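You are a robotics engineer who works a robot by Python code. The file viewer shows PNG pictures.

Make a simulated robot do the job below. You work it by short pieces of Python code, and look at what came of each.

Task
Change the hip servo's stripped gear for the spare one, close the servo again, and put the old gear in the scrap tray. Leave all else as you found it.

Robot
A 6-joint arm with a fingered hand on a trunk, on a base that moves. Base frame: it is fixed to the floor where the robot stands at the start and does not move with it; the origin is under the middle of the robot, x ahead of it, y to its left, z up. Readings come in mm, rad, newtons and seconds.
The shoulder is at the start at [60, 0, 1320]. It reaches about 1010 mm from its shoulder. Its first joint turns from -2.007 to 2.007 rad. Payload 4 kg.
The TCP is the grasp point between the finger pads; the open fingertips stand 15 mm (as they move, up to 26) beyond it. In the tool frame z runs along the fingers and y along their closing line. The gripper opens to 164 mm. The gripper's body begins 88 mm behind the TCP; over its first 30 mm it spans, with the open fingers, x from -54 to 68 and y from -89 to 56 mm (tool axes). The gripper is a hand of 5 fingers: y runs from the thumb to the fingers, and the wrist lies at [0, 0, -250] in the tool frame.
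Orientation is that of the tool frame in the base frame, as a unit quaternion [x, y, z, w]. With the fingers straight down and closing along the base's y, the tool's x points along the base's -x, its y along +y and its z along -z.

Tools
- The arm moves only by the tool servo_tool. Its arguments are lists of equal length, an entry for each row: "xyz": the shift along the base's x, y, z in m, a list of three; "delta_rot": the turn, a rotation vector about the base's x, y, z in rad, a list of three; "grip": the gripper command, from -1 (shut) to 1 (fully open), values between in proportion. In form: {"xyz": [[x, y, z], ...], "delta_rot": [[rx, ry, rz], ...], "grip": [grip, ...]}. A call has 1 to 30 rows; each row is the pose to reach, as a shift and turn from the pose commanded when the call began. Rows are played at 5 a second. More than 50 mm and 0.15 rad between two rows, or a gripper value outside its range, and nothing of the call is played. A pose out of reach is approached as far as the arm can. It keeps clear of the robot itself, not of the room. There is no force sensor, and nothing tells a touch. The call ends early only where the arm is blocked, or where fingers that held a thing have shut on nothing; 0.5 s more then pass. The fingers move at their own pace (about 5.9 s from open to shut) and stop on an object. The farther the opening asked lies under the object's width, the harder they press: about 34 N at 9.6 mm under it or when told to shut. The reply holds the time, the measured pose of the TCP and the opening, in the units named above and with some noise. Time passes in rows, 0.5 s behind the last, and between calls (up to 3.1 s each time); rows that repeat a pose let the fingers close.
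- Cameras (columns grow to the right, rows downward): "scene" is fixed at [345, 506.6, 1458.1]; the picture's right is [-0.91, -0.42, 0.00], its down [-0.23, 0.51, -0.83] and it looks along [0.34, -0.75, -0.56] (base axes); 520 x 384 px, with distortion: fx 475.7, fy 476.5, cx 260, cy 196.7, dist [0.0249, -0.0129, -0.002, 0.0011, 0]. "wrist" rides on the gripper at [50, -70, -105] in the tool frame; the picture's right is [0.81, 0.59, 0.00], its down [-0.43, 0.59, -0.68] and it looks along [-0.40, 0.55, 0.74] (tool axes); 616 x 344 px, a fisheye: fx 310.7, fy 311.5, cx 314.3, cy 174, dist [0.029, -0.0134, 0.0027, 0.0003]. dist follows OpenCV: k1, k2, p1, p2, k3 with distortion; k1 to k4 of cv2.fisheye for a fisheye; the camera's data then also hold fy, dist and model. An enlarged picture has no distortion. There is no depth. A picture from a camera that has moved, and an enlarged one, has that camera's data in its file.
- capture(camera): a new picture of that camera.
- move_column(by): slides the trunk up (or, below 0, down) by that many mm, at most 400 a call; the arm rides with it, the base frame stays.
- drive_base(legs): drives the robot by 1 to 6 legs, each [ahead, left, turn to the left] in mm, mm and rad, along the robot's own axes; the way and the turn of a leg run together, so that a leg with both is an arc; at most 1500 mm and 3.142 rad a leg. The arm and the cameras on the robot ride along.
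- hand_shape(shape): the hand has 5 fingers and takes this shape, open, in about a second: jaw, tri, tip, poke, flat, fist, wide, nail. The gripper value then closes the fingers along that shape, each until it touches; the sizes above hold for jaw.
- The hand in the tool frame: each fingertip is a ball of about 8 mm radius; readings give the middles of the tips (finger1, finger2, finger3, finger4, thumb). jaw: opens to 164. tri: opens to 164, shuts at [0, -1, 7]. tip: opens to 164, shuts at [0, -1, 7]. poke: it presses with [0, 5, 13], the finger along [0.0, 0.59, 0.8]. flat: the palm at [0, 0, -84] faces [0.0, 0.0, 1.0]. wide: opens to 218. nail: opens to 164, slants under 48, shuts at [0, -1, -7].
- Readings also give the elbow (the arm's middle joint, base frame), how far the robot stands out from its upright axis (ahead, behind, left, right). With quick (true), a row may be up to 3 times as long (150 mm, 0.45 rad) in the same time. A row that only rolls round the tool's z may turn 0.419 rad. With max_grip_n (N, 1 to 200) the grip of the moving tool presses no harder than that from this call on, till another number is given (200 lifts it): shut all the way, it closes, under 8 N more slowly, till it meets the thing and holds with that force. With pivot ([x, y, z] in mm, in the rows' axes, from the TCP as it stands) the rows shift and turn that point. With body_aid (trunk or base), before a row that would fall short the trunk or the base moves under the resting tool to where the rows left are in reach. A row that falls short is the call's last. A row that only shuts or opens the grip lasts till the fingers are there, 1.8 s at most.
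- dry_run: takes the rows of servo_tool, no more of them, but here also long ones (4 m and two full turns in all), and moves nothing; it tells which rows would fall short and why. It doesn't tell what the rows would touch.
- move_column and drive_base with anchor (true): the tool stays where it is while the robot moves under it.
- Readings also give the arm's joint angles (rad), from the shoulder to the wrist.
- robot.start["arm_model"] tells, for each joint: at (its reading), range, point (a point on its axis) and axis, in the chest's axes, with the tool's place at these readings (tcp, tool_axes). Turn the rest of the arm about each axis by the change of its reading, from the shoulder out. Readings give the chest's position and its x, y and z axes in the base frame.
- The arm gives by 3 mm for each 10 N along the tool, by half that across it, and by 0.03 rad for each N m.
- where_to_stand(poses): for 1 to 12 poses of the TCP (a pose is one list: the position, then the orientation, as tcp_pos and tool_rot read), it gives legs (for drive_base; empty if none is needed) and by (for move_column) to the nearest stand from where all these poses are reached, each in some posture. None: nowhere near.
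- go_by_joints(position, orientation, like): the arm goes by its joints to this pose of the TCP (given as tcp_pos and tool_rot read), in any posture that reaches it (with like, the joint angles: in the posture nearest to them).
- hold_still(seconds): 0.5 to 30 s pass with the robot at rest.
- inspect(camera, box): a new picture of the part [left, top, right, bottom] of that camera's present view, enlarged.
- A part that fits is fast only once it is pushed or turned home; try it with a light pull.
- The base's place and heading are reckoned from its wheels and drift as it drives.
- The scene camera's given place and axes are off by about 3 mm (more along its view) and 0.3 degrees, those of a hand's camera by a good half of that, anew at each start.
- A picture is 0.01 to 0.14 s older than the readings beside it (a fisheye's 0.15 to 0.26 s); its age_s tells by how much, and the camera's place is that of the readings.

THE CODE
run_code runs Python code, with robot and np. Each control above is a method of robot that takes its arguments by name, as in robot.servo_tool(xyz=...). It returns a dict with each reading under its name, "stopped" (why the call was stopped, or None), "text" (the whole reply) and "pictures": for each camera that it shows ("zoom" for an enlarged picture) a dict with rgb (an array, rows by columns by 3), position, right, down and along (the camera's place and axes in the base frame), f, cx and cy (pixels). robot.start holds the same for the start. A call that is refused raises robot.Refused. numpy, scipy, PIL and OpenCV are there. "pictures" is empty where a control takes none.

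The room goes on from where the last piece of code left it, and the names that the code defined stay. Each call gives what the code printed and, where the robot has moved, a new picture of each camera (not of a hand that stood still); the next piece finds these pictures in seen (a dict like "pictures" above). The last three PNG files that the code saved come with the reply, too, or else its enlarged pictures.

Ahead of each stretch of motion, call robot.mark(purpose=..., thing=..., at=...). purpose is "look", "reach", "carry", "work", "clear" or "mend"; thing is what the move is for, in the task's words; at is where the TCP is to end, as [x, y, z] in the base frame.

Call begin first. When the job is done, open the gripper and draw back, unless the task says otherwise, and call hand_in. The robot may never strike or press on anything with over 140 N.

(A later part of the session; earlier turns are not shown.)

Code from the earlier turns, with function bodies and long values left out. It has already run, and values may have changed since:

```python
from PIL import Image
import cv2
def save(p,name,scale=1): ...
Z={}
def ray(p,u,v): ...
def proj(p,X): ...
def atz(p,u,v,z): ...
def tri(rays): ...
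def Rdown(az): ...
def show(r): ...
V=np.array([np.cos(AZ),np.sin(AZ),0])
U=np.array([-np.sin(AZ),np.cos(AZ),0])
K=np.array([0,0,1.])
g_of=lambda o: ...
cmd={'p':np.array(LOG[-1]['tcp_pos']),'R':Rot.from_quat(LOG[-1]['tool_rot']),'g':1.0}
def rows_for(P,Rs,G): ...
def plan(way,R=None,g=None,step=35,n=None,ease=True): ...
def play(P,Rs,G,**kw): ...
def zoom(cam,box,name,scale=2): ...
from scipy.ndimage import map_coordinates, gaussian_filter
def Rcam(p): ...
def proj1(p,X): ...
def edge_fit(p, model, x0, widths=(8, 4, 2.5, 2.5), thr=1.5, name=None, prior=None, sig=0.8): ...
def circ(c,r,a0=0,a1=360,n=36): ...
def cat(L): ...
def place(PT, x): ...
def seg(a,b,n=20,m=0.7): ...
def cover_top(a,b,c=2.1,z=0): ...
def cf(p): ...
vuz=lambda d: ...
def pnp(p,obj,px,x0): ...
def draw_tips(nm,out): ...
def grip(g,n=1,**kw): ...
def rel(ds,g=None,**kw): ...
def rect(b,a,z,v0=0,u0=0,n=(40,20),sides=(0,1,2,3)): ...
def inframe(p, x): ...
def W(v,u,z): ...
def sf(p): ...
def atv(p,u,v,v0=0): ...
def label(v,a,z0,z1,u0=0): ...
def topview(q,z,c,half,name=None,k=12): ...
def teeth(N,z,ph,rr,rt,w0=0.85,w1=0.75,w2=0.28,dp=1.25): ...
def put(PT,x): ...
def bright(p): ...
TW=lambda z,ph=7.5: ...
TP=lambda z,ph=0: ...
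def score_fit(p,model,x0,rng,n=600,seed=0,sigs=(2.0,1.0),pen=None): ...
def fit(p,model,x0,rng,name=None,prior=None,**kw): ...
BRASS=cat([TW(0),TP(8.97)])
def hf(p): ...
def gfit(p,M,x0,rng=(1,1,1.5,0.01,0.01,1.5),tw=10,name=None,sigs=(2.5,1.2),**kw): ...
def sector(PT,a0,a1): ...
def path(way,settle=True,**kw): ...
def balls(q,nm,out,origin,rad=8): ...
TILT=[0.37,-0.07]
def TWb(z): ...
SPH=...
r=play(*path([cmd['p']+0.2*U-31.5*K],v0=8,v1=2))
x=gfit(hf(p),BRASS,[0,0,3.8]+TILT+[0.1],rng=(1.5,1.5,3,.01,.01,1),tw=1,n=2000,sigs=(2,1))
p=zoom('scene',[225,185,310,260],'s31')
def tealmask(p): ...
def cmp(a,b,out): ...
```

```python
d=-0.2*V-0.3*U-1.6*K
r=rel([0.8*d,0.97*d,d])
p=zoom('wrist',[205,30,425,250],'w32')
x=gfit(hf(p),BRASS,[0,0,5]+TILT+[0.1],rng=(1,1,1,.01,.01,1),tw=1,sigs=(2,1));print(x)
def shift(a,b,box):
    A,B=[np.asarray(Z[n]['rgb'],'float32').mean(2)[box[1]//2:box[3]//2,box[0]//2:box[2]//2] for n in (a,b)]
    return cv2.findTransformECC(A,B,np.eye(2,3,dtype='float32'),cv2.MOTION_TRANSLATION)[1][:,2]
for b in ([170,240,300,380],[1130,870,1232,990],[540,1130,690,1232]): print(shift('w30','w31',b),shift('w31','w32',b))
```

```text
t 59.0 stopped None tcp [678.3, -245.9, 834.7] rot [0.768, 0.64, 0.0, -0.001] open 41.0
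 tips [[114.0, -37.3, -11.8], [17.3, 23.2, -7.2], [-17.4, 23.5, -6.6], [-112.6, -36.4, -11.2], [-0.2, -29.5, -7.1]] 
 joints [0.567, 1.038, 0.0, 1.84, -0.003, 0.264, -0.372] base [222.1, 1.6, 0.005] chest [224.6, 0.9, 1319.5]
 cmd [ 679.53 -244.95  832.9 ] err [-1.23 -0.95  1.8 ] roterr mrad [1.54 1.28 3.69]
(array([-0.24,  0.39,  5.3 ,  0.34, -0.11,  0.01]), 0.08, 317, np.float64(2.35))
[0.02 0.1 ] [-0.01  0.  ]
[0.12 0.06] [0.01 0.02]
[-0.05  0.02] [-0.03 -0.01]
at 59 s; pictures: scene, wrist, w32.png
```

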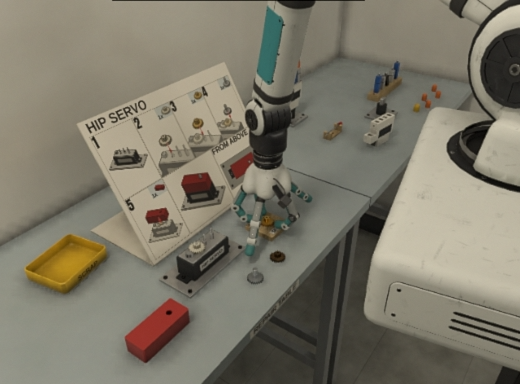

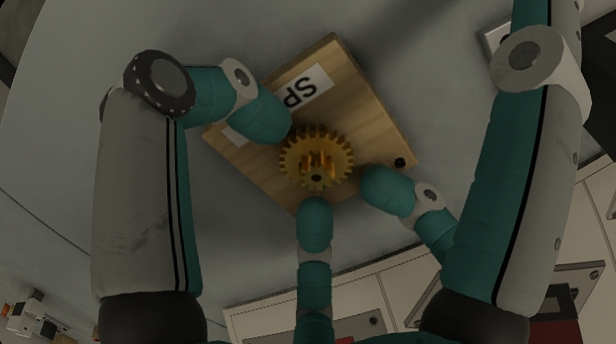

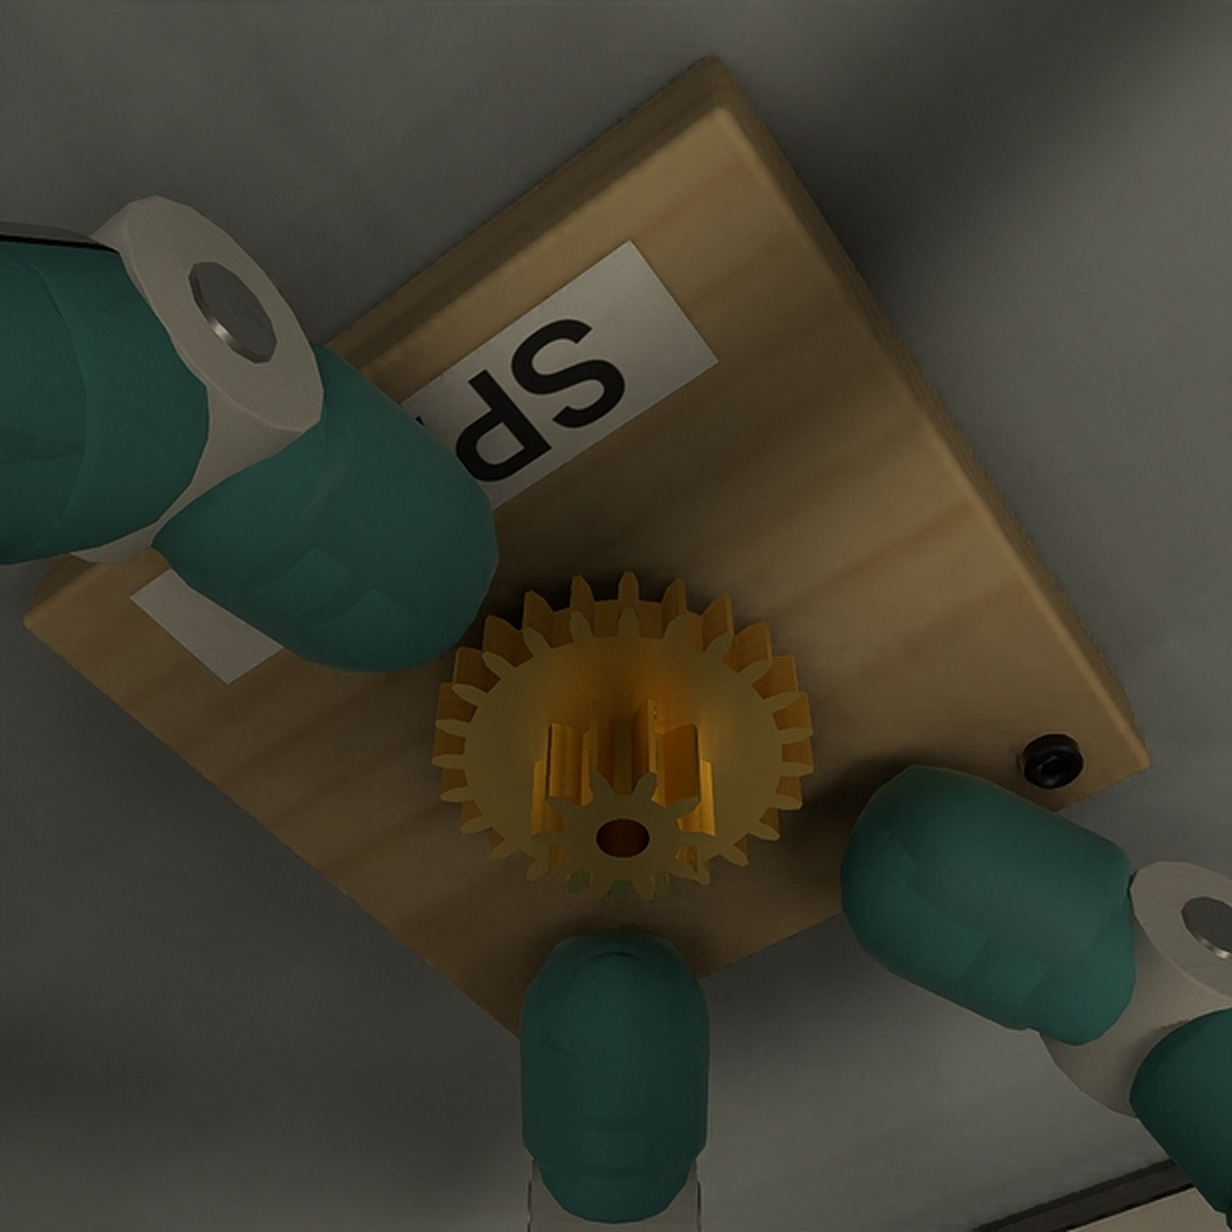

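```python
d=-2.0*K
r=rel([0.8*d,0.97*d,d])
p=zoom('wrist',[205,30,425,250],'w33')
x=gfit(hf(p),BRASS,[0,0,6.7]+TILT+[0.1],rng=(1,1,1,.01,.01,1),tw=1,sigs=(2,1));print(x)
for b in ([170,240,300,380],[1130,870,1232,990],[540,1130,690,1232]): print(shift('w32','w33',b))
p=zoom('scene',[245,200,295,240],'s33')
```

```text
t 59.7 stopped None tcp [679.4, -246.6, 833.0] rot [0.768, 0.64, 0.0, -0.001] open 41.0
 tips [[114.0, -37.3, -11.8], [17.3, 23.2, -7.2], [-17.4, 23.5, -6.6], [-112.6, -36.4, -11.2], [-0.2, -29.5, -7.1]] 
 joints [0.567, 1.042, 0.0, 1.838, -0.003, 0.262, -0.375] base [222.1, 1.6, 0.005] chest [224.5, 0.9, 1319.6]
 cmd [ 679.53 -244.95  830.9 ] err [-0.13 -1.65  2.1 ] roterr mrad [1.54 1.28 3.69]
(array([-0.13, -0.53,  7.13,  0.33, -0.1 ,  0.01]), 0.089, 323, np.float64(2.29))
[-0.02 -0.01]
[0.02 0.02]
[-0.01 -0.02]
at 60 s; pictures: scene, wrist, w33.png, s33.png
```

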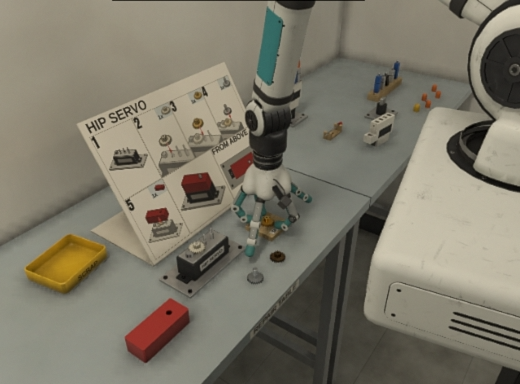

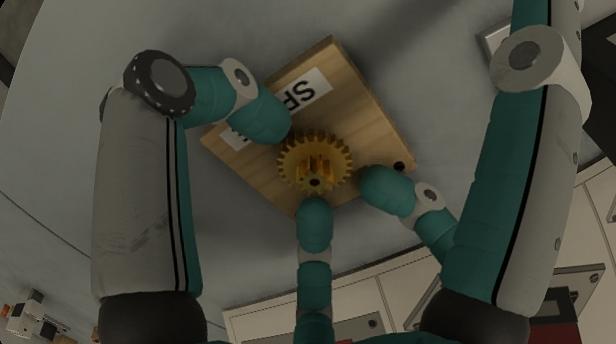

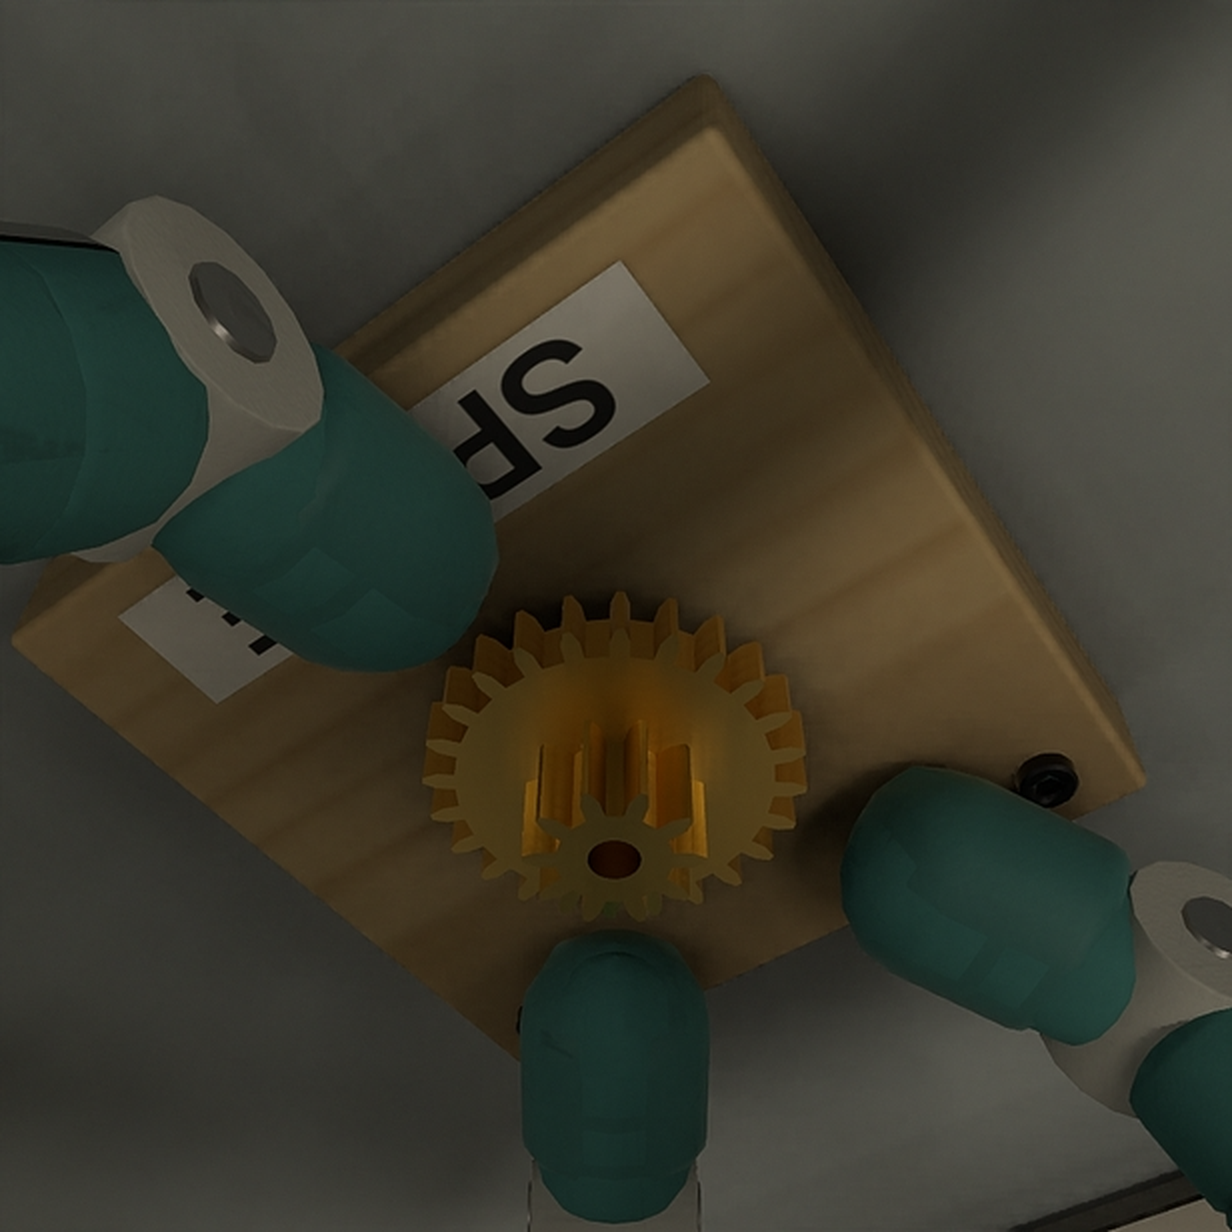

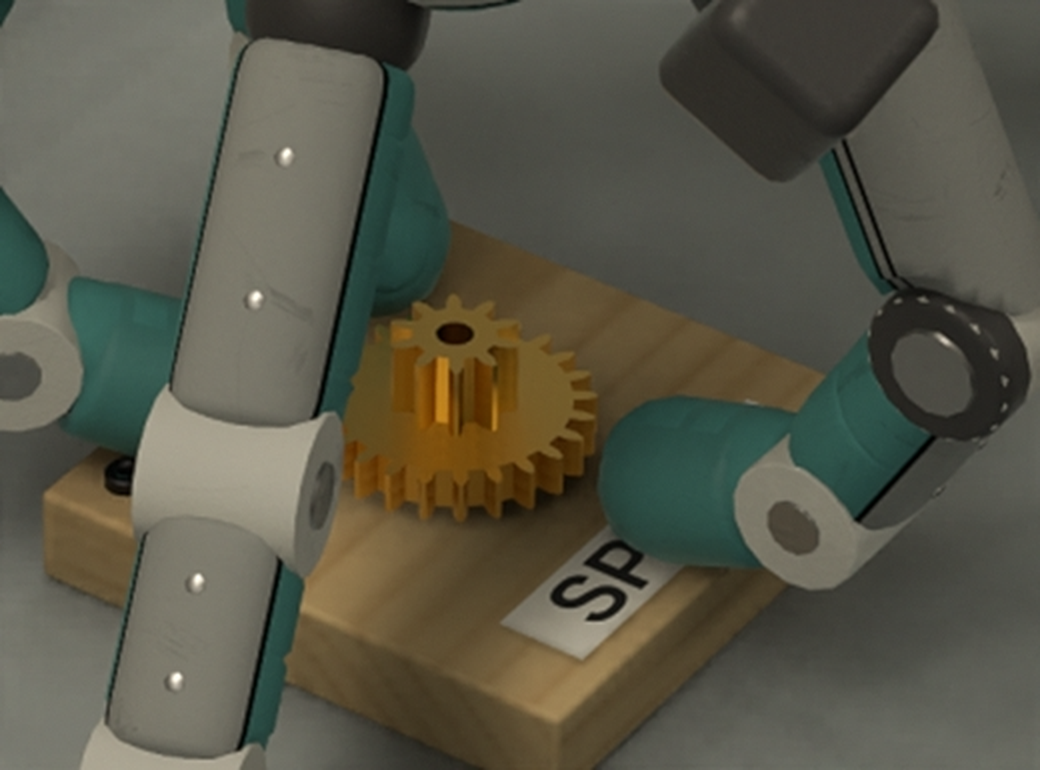

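```python
org=np.array([-31.19,-169.32,-61])-np.array([-0.13,-0.53,7.13])
s=dict(sf(Z['s33']));s['position']=s['position']-org;h=hf(Z['w33'])
print('thumb disc',tri([ray(s,793,527),ray(h,232,311)]))
print('bore',tri([ray(s,455,333),ray(h,614,859)]))
print('label corners',tri([ray(s,583,659),ray(h,622,261)]),tri([ray(s,500,623),ray(h,711,381)]))
print('f2 disc',tri([ray(s,12,376),ray(h,1216,926)]))
balls(s,'s33','a.png',[0,0,0])
o=np.array(Image.open('a.png'))
for v in range(-50,-14,5):
    for z,c in ((2.13,(255,0,0)),):
        b=proj(s,[v,0,z]);cv2.circle(o,(int(b[0]),int(b[1])),2,c,-1)
Image.fromarray(o).save('a.png')
```

```text
thumb disc (array([-50.73,   8.29,  17.13]), [np.float64(0.04093120706751119), np.float64(0.04093120706750281)])
bore (array([-0.21, -0.55, 16.01]), [np.float64(0.0678646683534967), np.float64(0.06786466835344543)])
label corners (array([-34.8 ,  25.08,   2.56]), [np.float64(0.17009937893990018), np.float64(0.17009937893992666)]) (array([-23.99,  25.13,   2.58]), [np.float64(0.1374442446126193), np.float64(0.13744424461262053)])
f2 disc (array([34.19, 35.52, 17.12]), [np.float64(0.026725632540256675), np.float64(0.026725632540336258)])
at 60 s; pictures: a.png
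```

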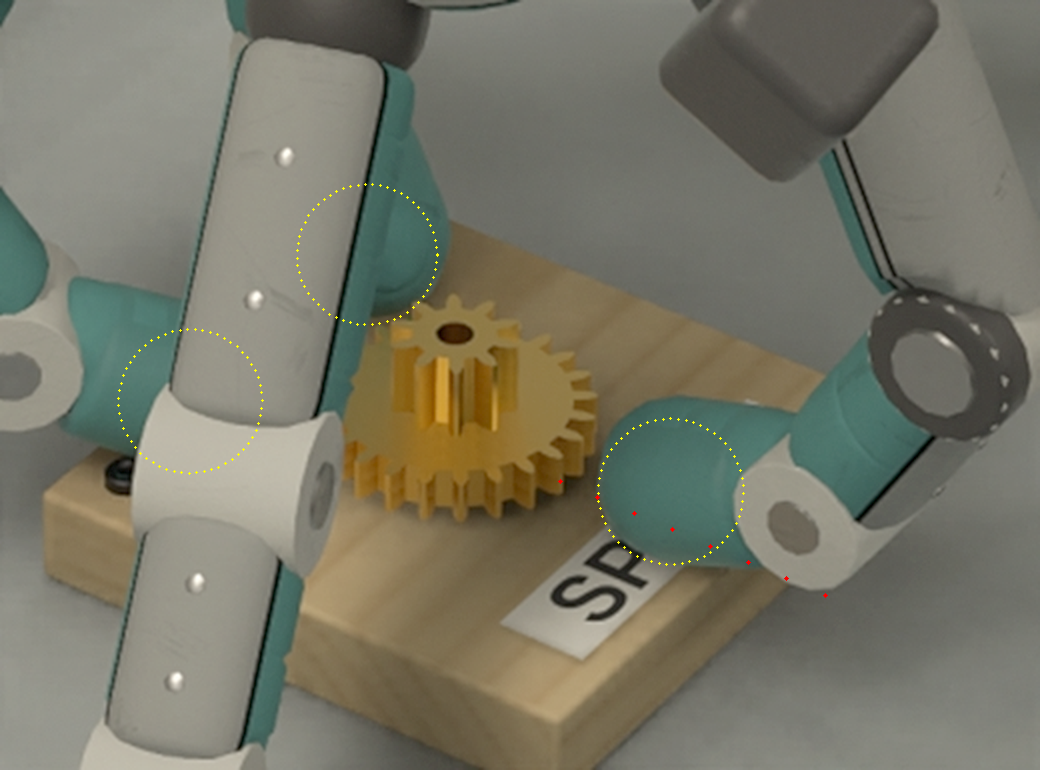

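```python
d=4.9*K+0.4*V
r=rel([0.7*d,d])
r=grip(-1,n=2,max_grip_n=7)
p=zoom('wrist',[255,105,375,225],'w34')
x=gfit(hf(p),SPH,[-.5,0,2.3]+TILT+[0.1],rng=(1.5,1.5,1.5,1,1,1),tw=.3,n=2000,name='a');print(x)
p=zoom('scene',[245,200,295,240],'s34')
```

```text
t 60.4 stopped None tcp [679.7, -246.3, 838.1] rot [0.768, 0.64, 0.0, -0.001] open 41.0
 tips [[114.0, -37.3, -11.8], [17.3, 23.2, -7.2], [-17.4, 23.5, -6.6], [-112.6, -36.4, -11.2], [-0.2, -29.5, -7.1]] 
 joints [0.567, 1.028, 0.0, 1.848, -0.003, 0.265, -0.372] base [222.1, 1.6, 0.005] chest [224.5, 0.9, 1319.6]
 cmd [ 679.93 -245.02  835.8 ] err [-0.23 -1.28  2.3 ] roterr mrad [1.54 1.28 3.69]
t 62.3 stopped None tcp [680.0, -244.5, 839.0] rot [0.768, 0.64, 0.0, -0.001] open 16.2
 tips [[100.6, -33.1, -1.3], [7.9, 10.5, -10.6], [-7.8, 11.3, -8.4], [-102.1, -33.4, -0.9], [0.2, -13.7, -9.5]] 
 joints [0.567, 1.025, 0.0, 1.85, -0.003, 0.267, -0.372] base [222.1, 1.6, 0.005] chest [224.5, 0.9, 1319.6]
 cmd [ 679.93 -245.02  835.8 ] err [0.07 0.52 3.2 ] roterr mrad [1.54 1.28 3.69]
(array([-0.4 , -0.28,  1.49,  0.29, -0.18,  0.43]), 0.133, 138, np.float64(2.59))
at 62 s; pictures: scene, wrist, w34.png, a.png, s34.png
```

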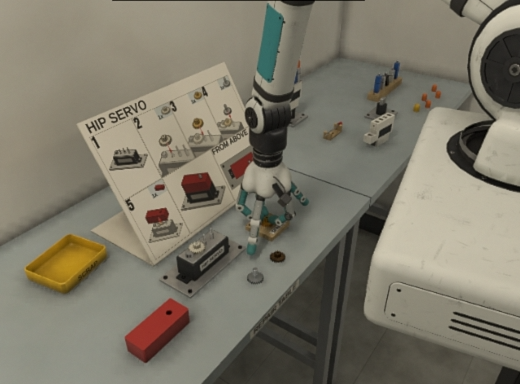

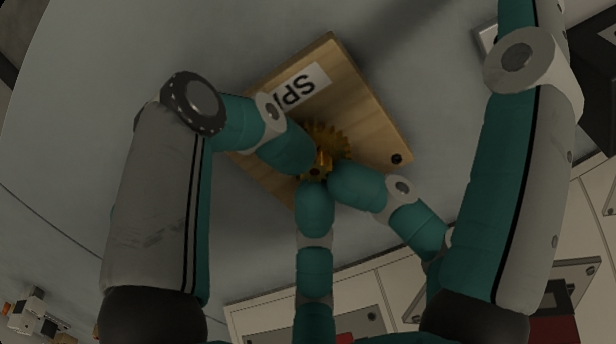

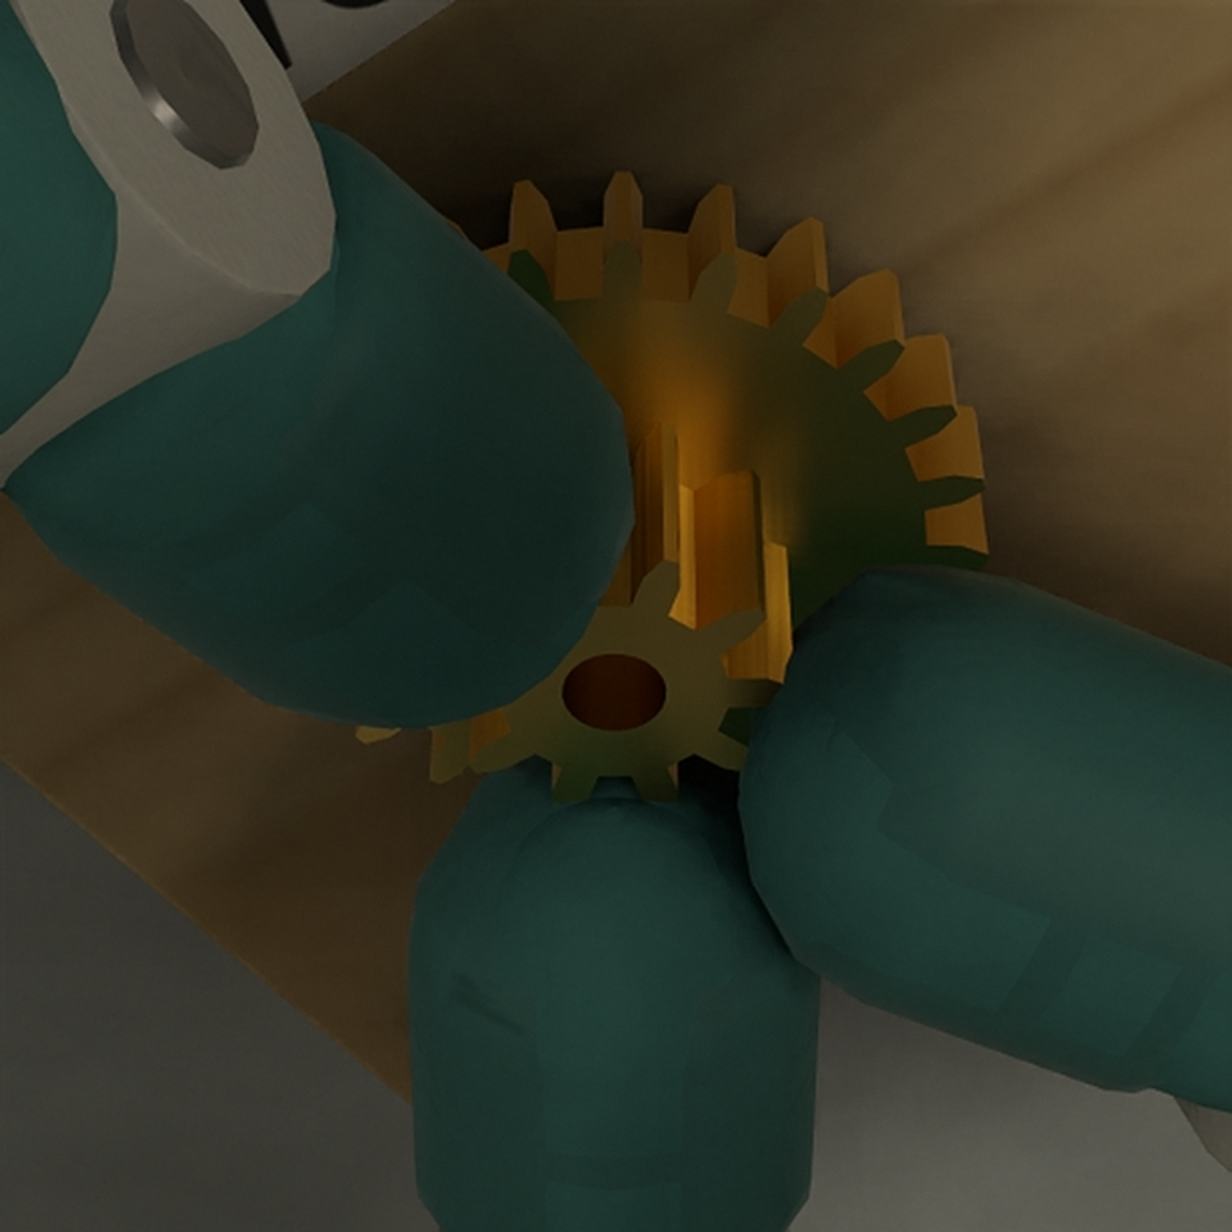

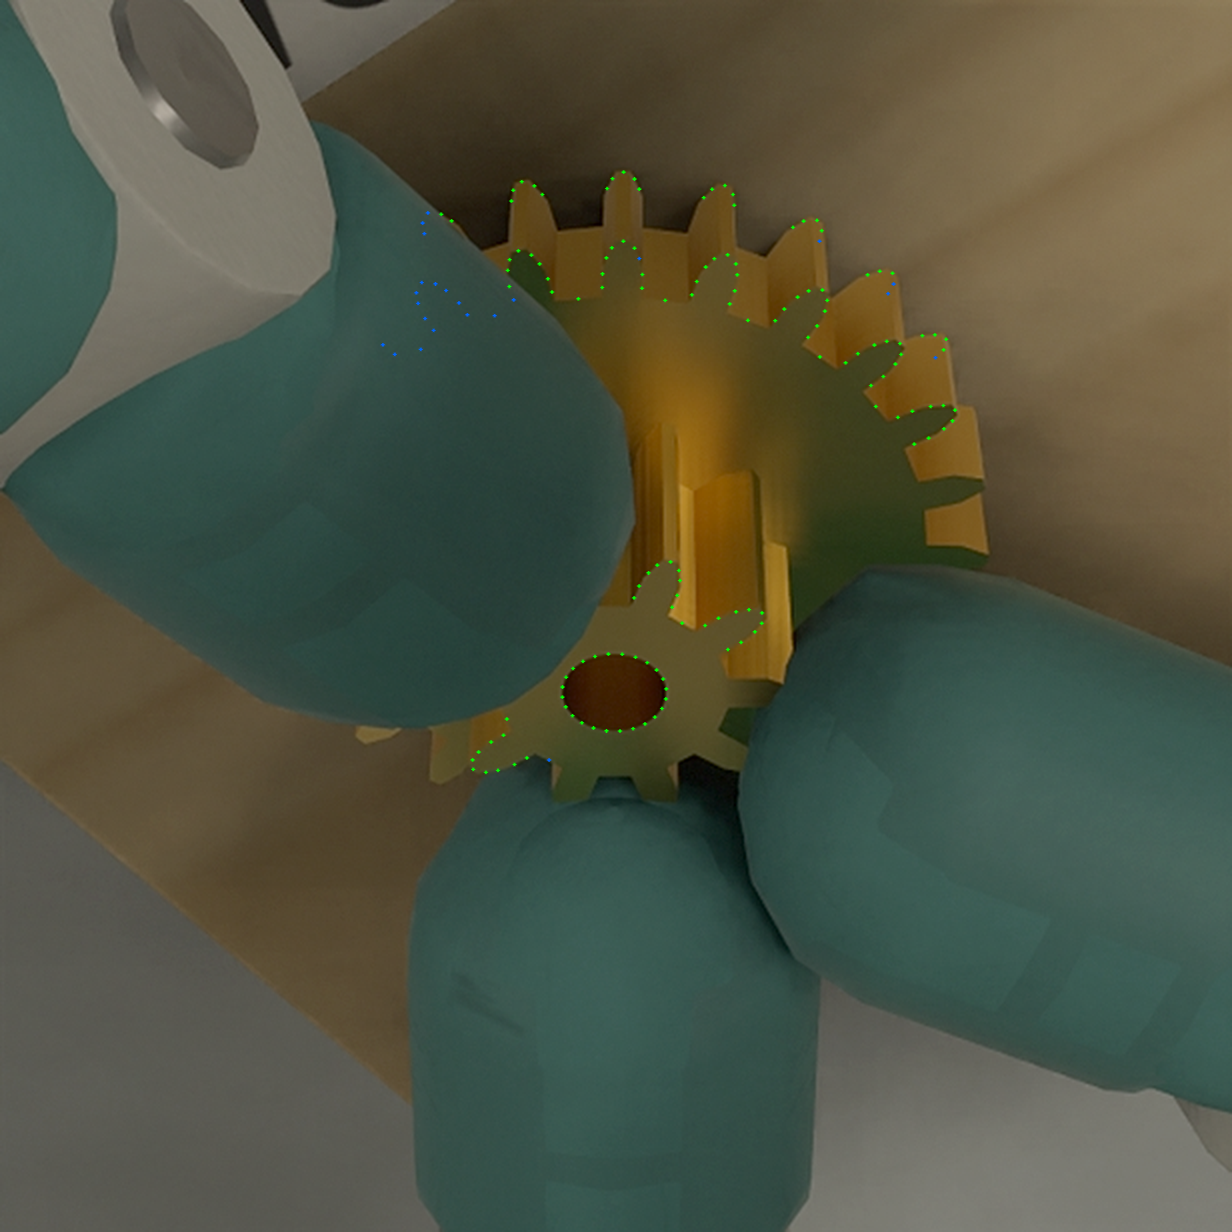

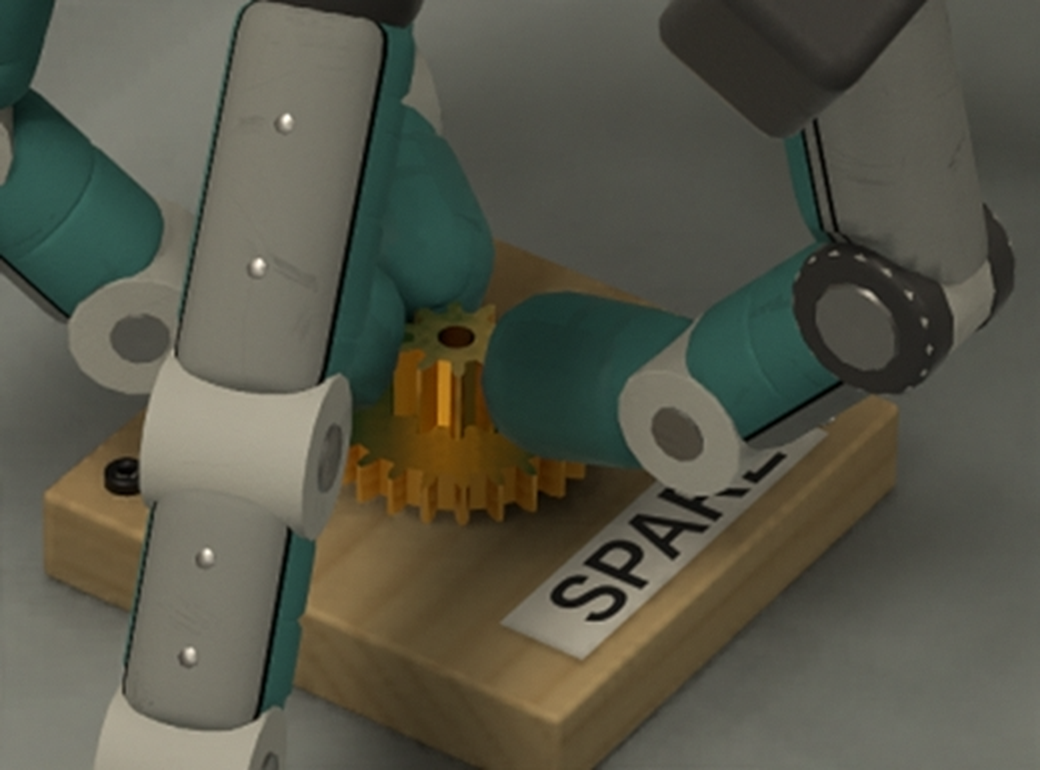

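```python
robot.mark(purpose='carry',thing="spare gear",at=(cmd['p']+[0,0,8]).tolist())
r=rel([[0,0,z] for z in (2,5,7.5,7.95,8)])
p=zoom('wrist',[255,105,375,225],'w35')
x=gfit(hf(p),SPH,[-.5,0,1]+TILT+[0.1],rng=(1.5,1.5,4,2,2,1),tw=.3,n=4000,name='a');print(x)
p=zoom('scene',[245,197,295,237],'s35')
```

```text
t 63.8 stopped None tcp [678.6, -246.4, 845.4] rot [0.768, 0.64, 0.0, -0.001] open 11.5
 tips [[90.1, -29.3, 4.8], [7.7, 9.5, -8.5], [-7.7, 10.2, -9.0], [-94.9, -30.7, 1.7], [0.5, -11.5, -9.1]] 
 joints [0.567, 1.007, 0.0, 1.859, -0.003, 0.276, -0.374] base [222.1, 1.6, 0.005] chest [225.1, 0.5, 1319.4]
 cmd [ 679.93 -245.02  843.8 ] err [-1.33 -1.38  1.6 ] roterr mrad [1.54 1.28 3.69]
(array([-0.44, -0.23, -2.94,  0.38, -2.02, -0.18]), 0.168, 119, np.float64(2.21))
at 64 s; pictures: scene, wrist, w35.png, a.png, s35.png
```

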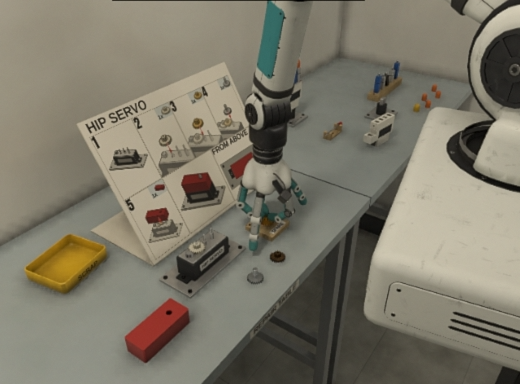

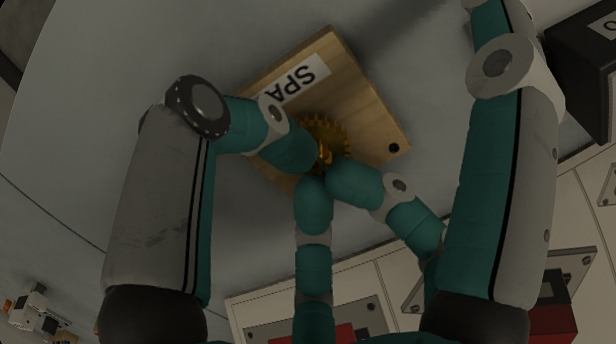

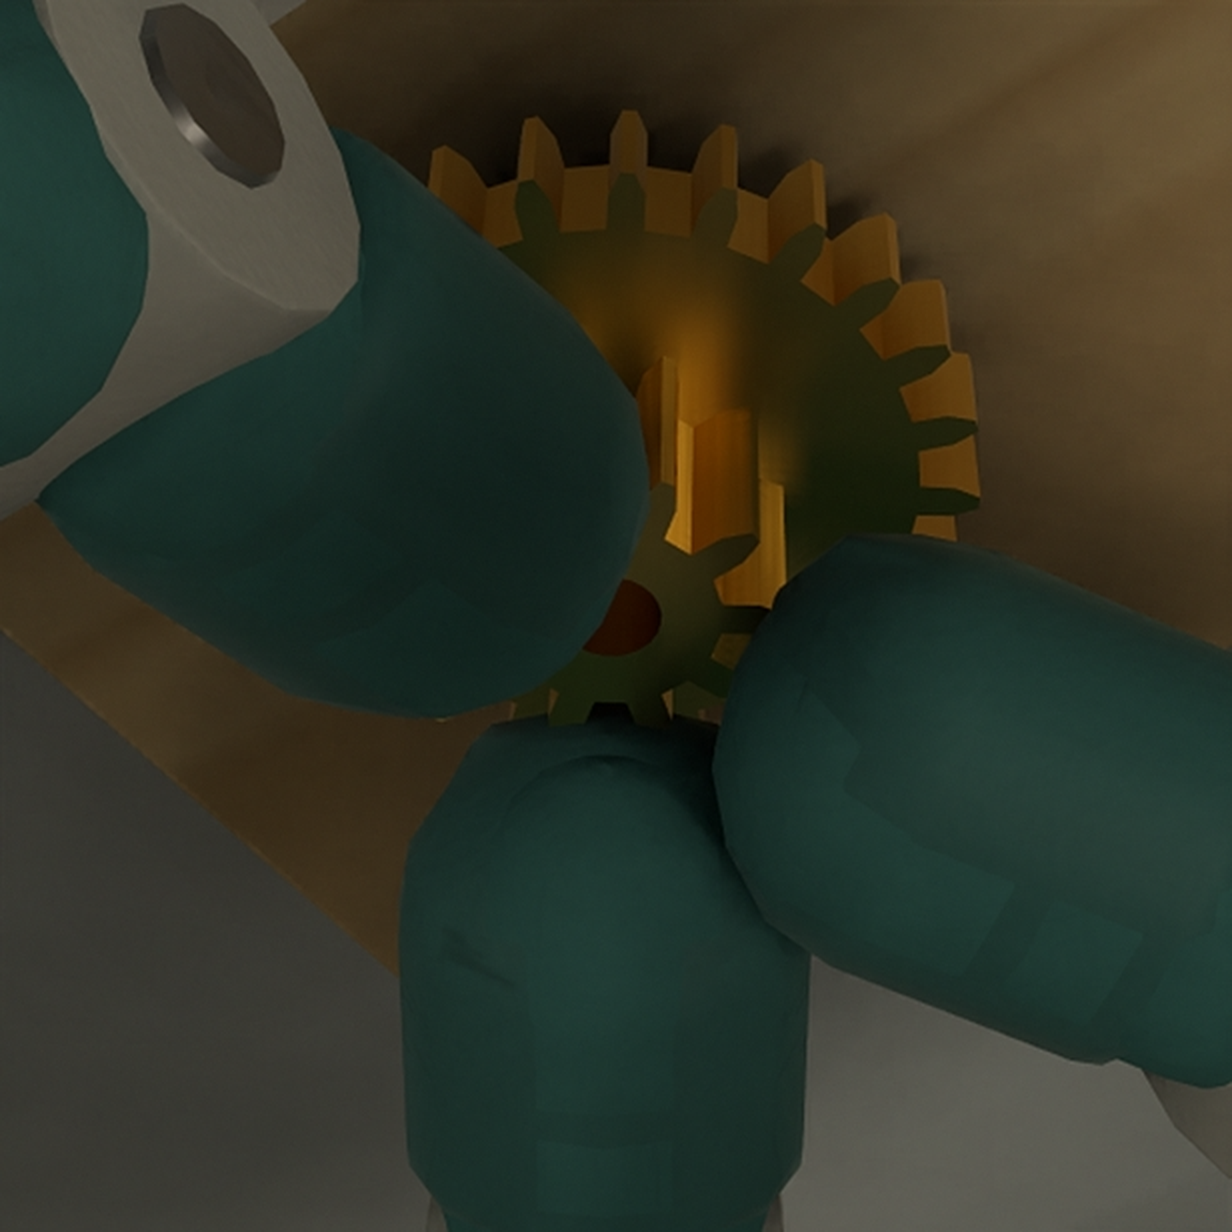

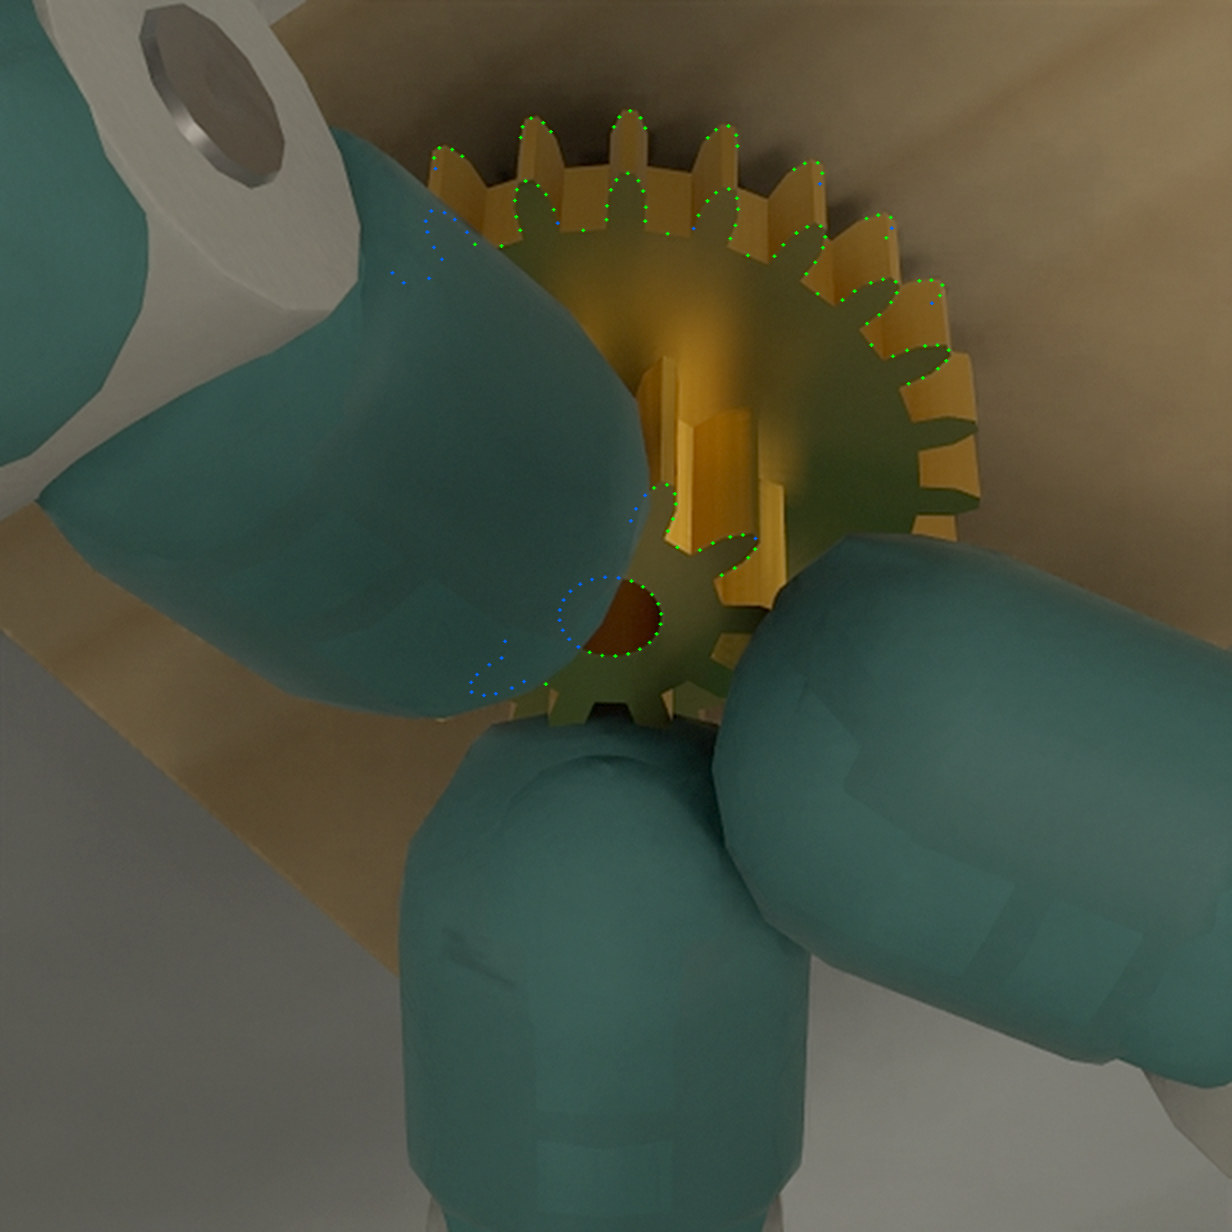

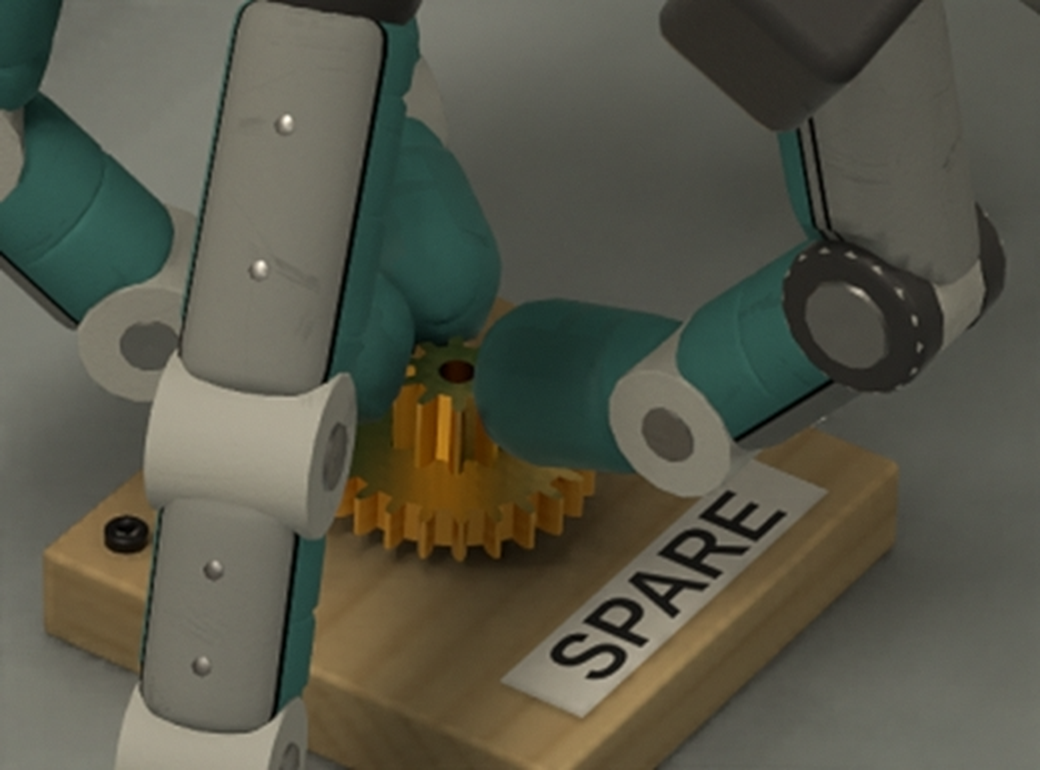

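```python
robot.mark(purpose='carry',thing="spare gear",at=(cmd['p']+[0,0,12]).tolist())
r=rel([[0,0,z] for z in (3,7,10.5,12)])
p=zoom('wrist',[255,105,375,225],'w36')
SPN=cat([sector(TW(0),60,172),sector(TWb(-5),78,185),sector(TP(8.97),35,110),circ([0,0,8.97],2.15,-30,130,n=16)])
for nm in ('w35','w36'): print(gfit(hf(Z[nm]),SPN,[-.44,-.23,-3,.4,-2,-.2],rng=(.7,.7,1.5,2,2,1),tw=.1,n=1000,name='a'))
```

```text
t 64.9 stopped None tcp [678.7, -246.3, 857.6] rot [0.768, 0.64, 0.0, -0.001] open 11.1
 tips [[88.7, -29.4, 5.2], [7.7, 9.5, -8.5], [-6.7, 10.6, -8.2], [-89.8, -29.2, 4.8], [-0.4, -11.3, -8.4]] 
 joints [0.567, 0.976, 0.0, 1.878, -0.003, 0.288, -0.374] base [222.1, 1.6, 0.005] chest [225.1, 0.6, 1319.4]
 cmd [ 679.93 -245.02  855.8 ] err [-1.23 -1.28  1.8 ] roterr mrad [1.54 1.28 3.69]
(array([-0.44, -0.23, -2.94,  0.38, -2.  , -0.2 ]), 0.161, 131, np.float64(2.72))
(array([-0.65, -0.09, -3.32,  0.88, -1.93,  0.59]), 0.128, 128, np.float64(2.63))
at 65 s; pictures: scene, wrist, w36.png, a.png
```

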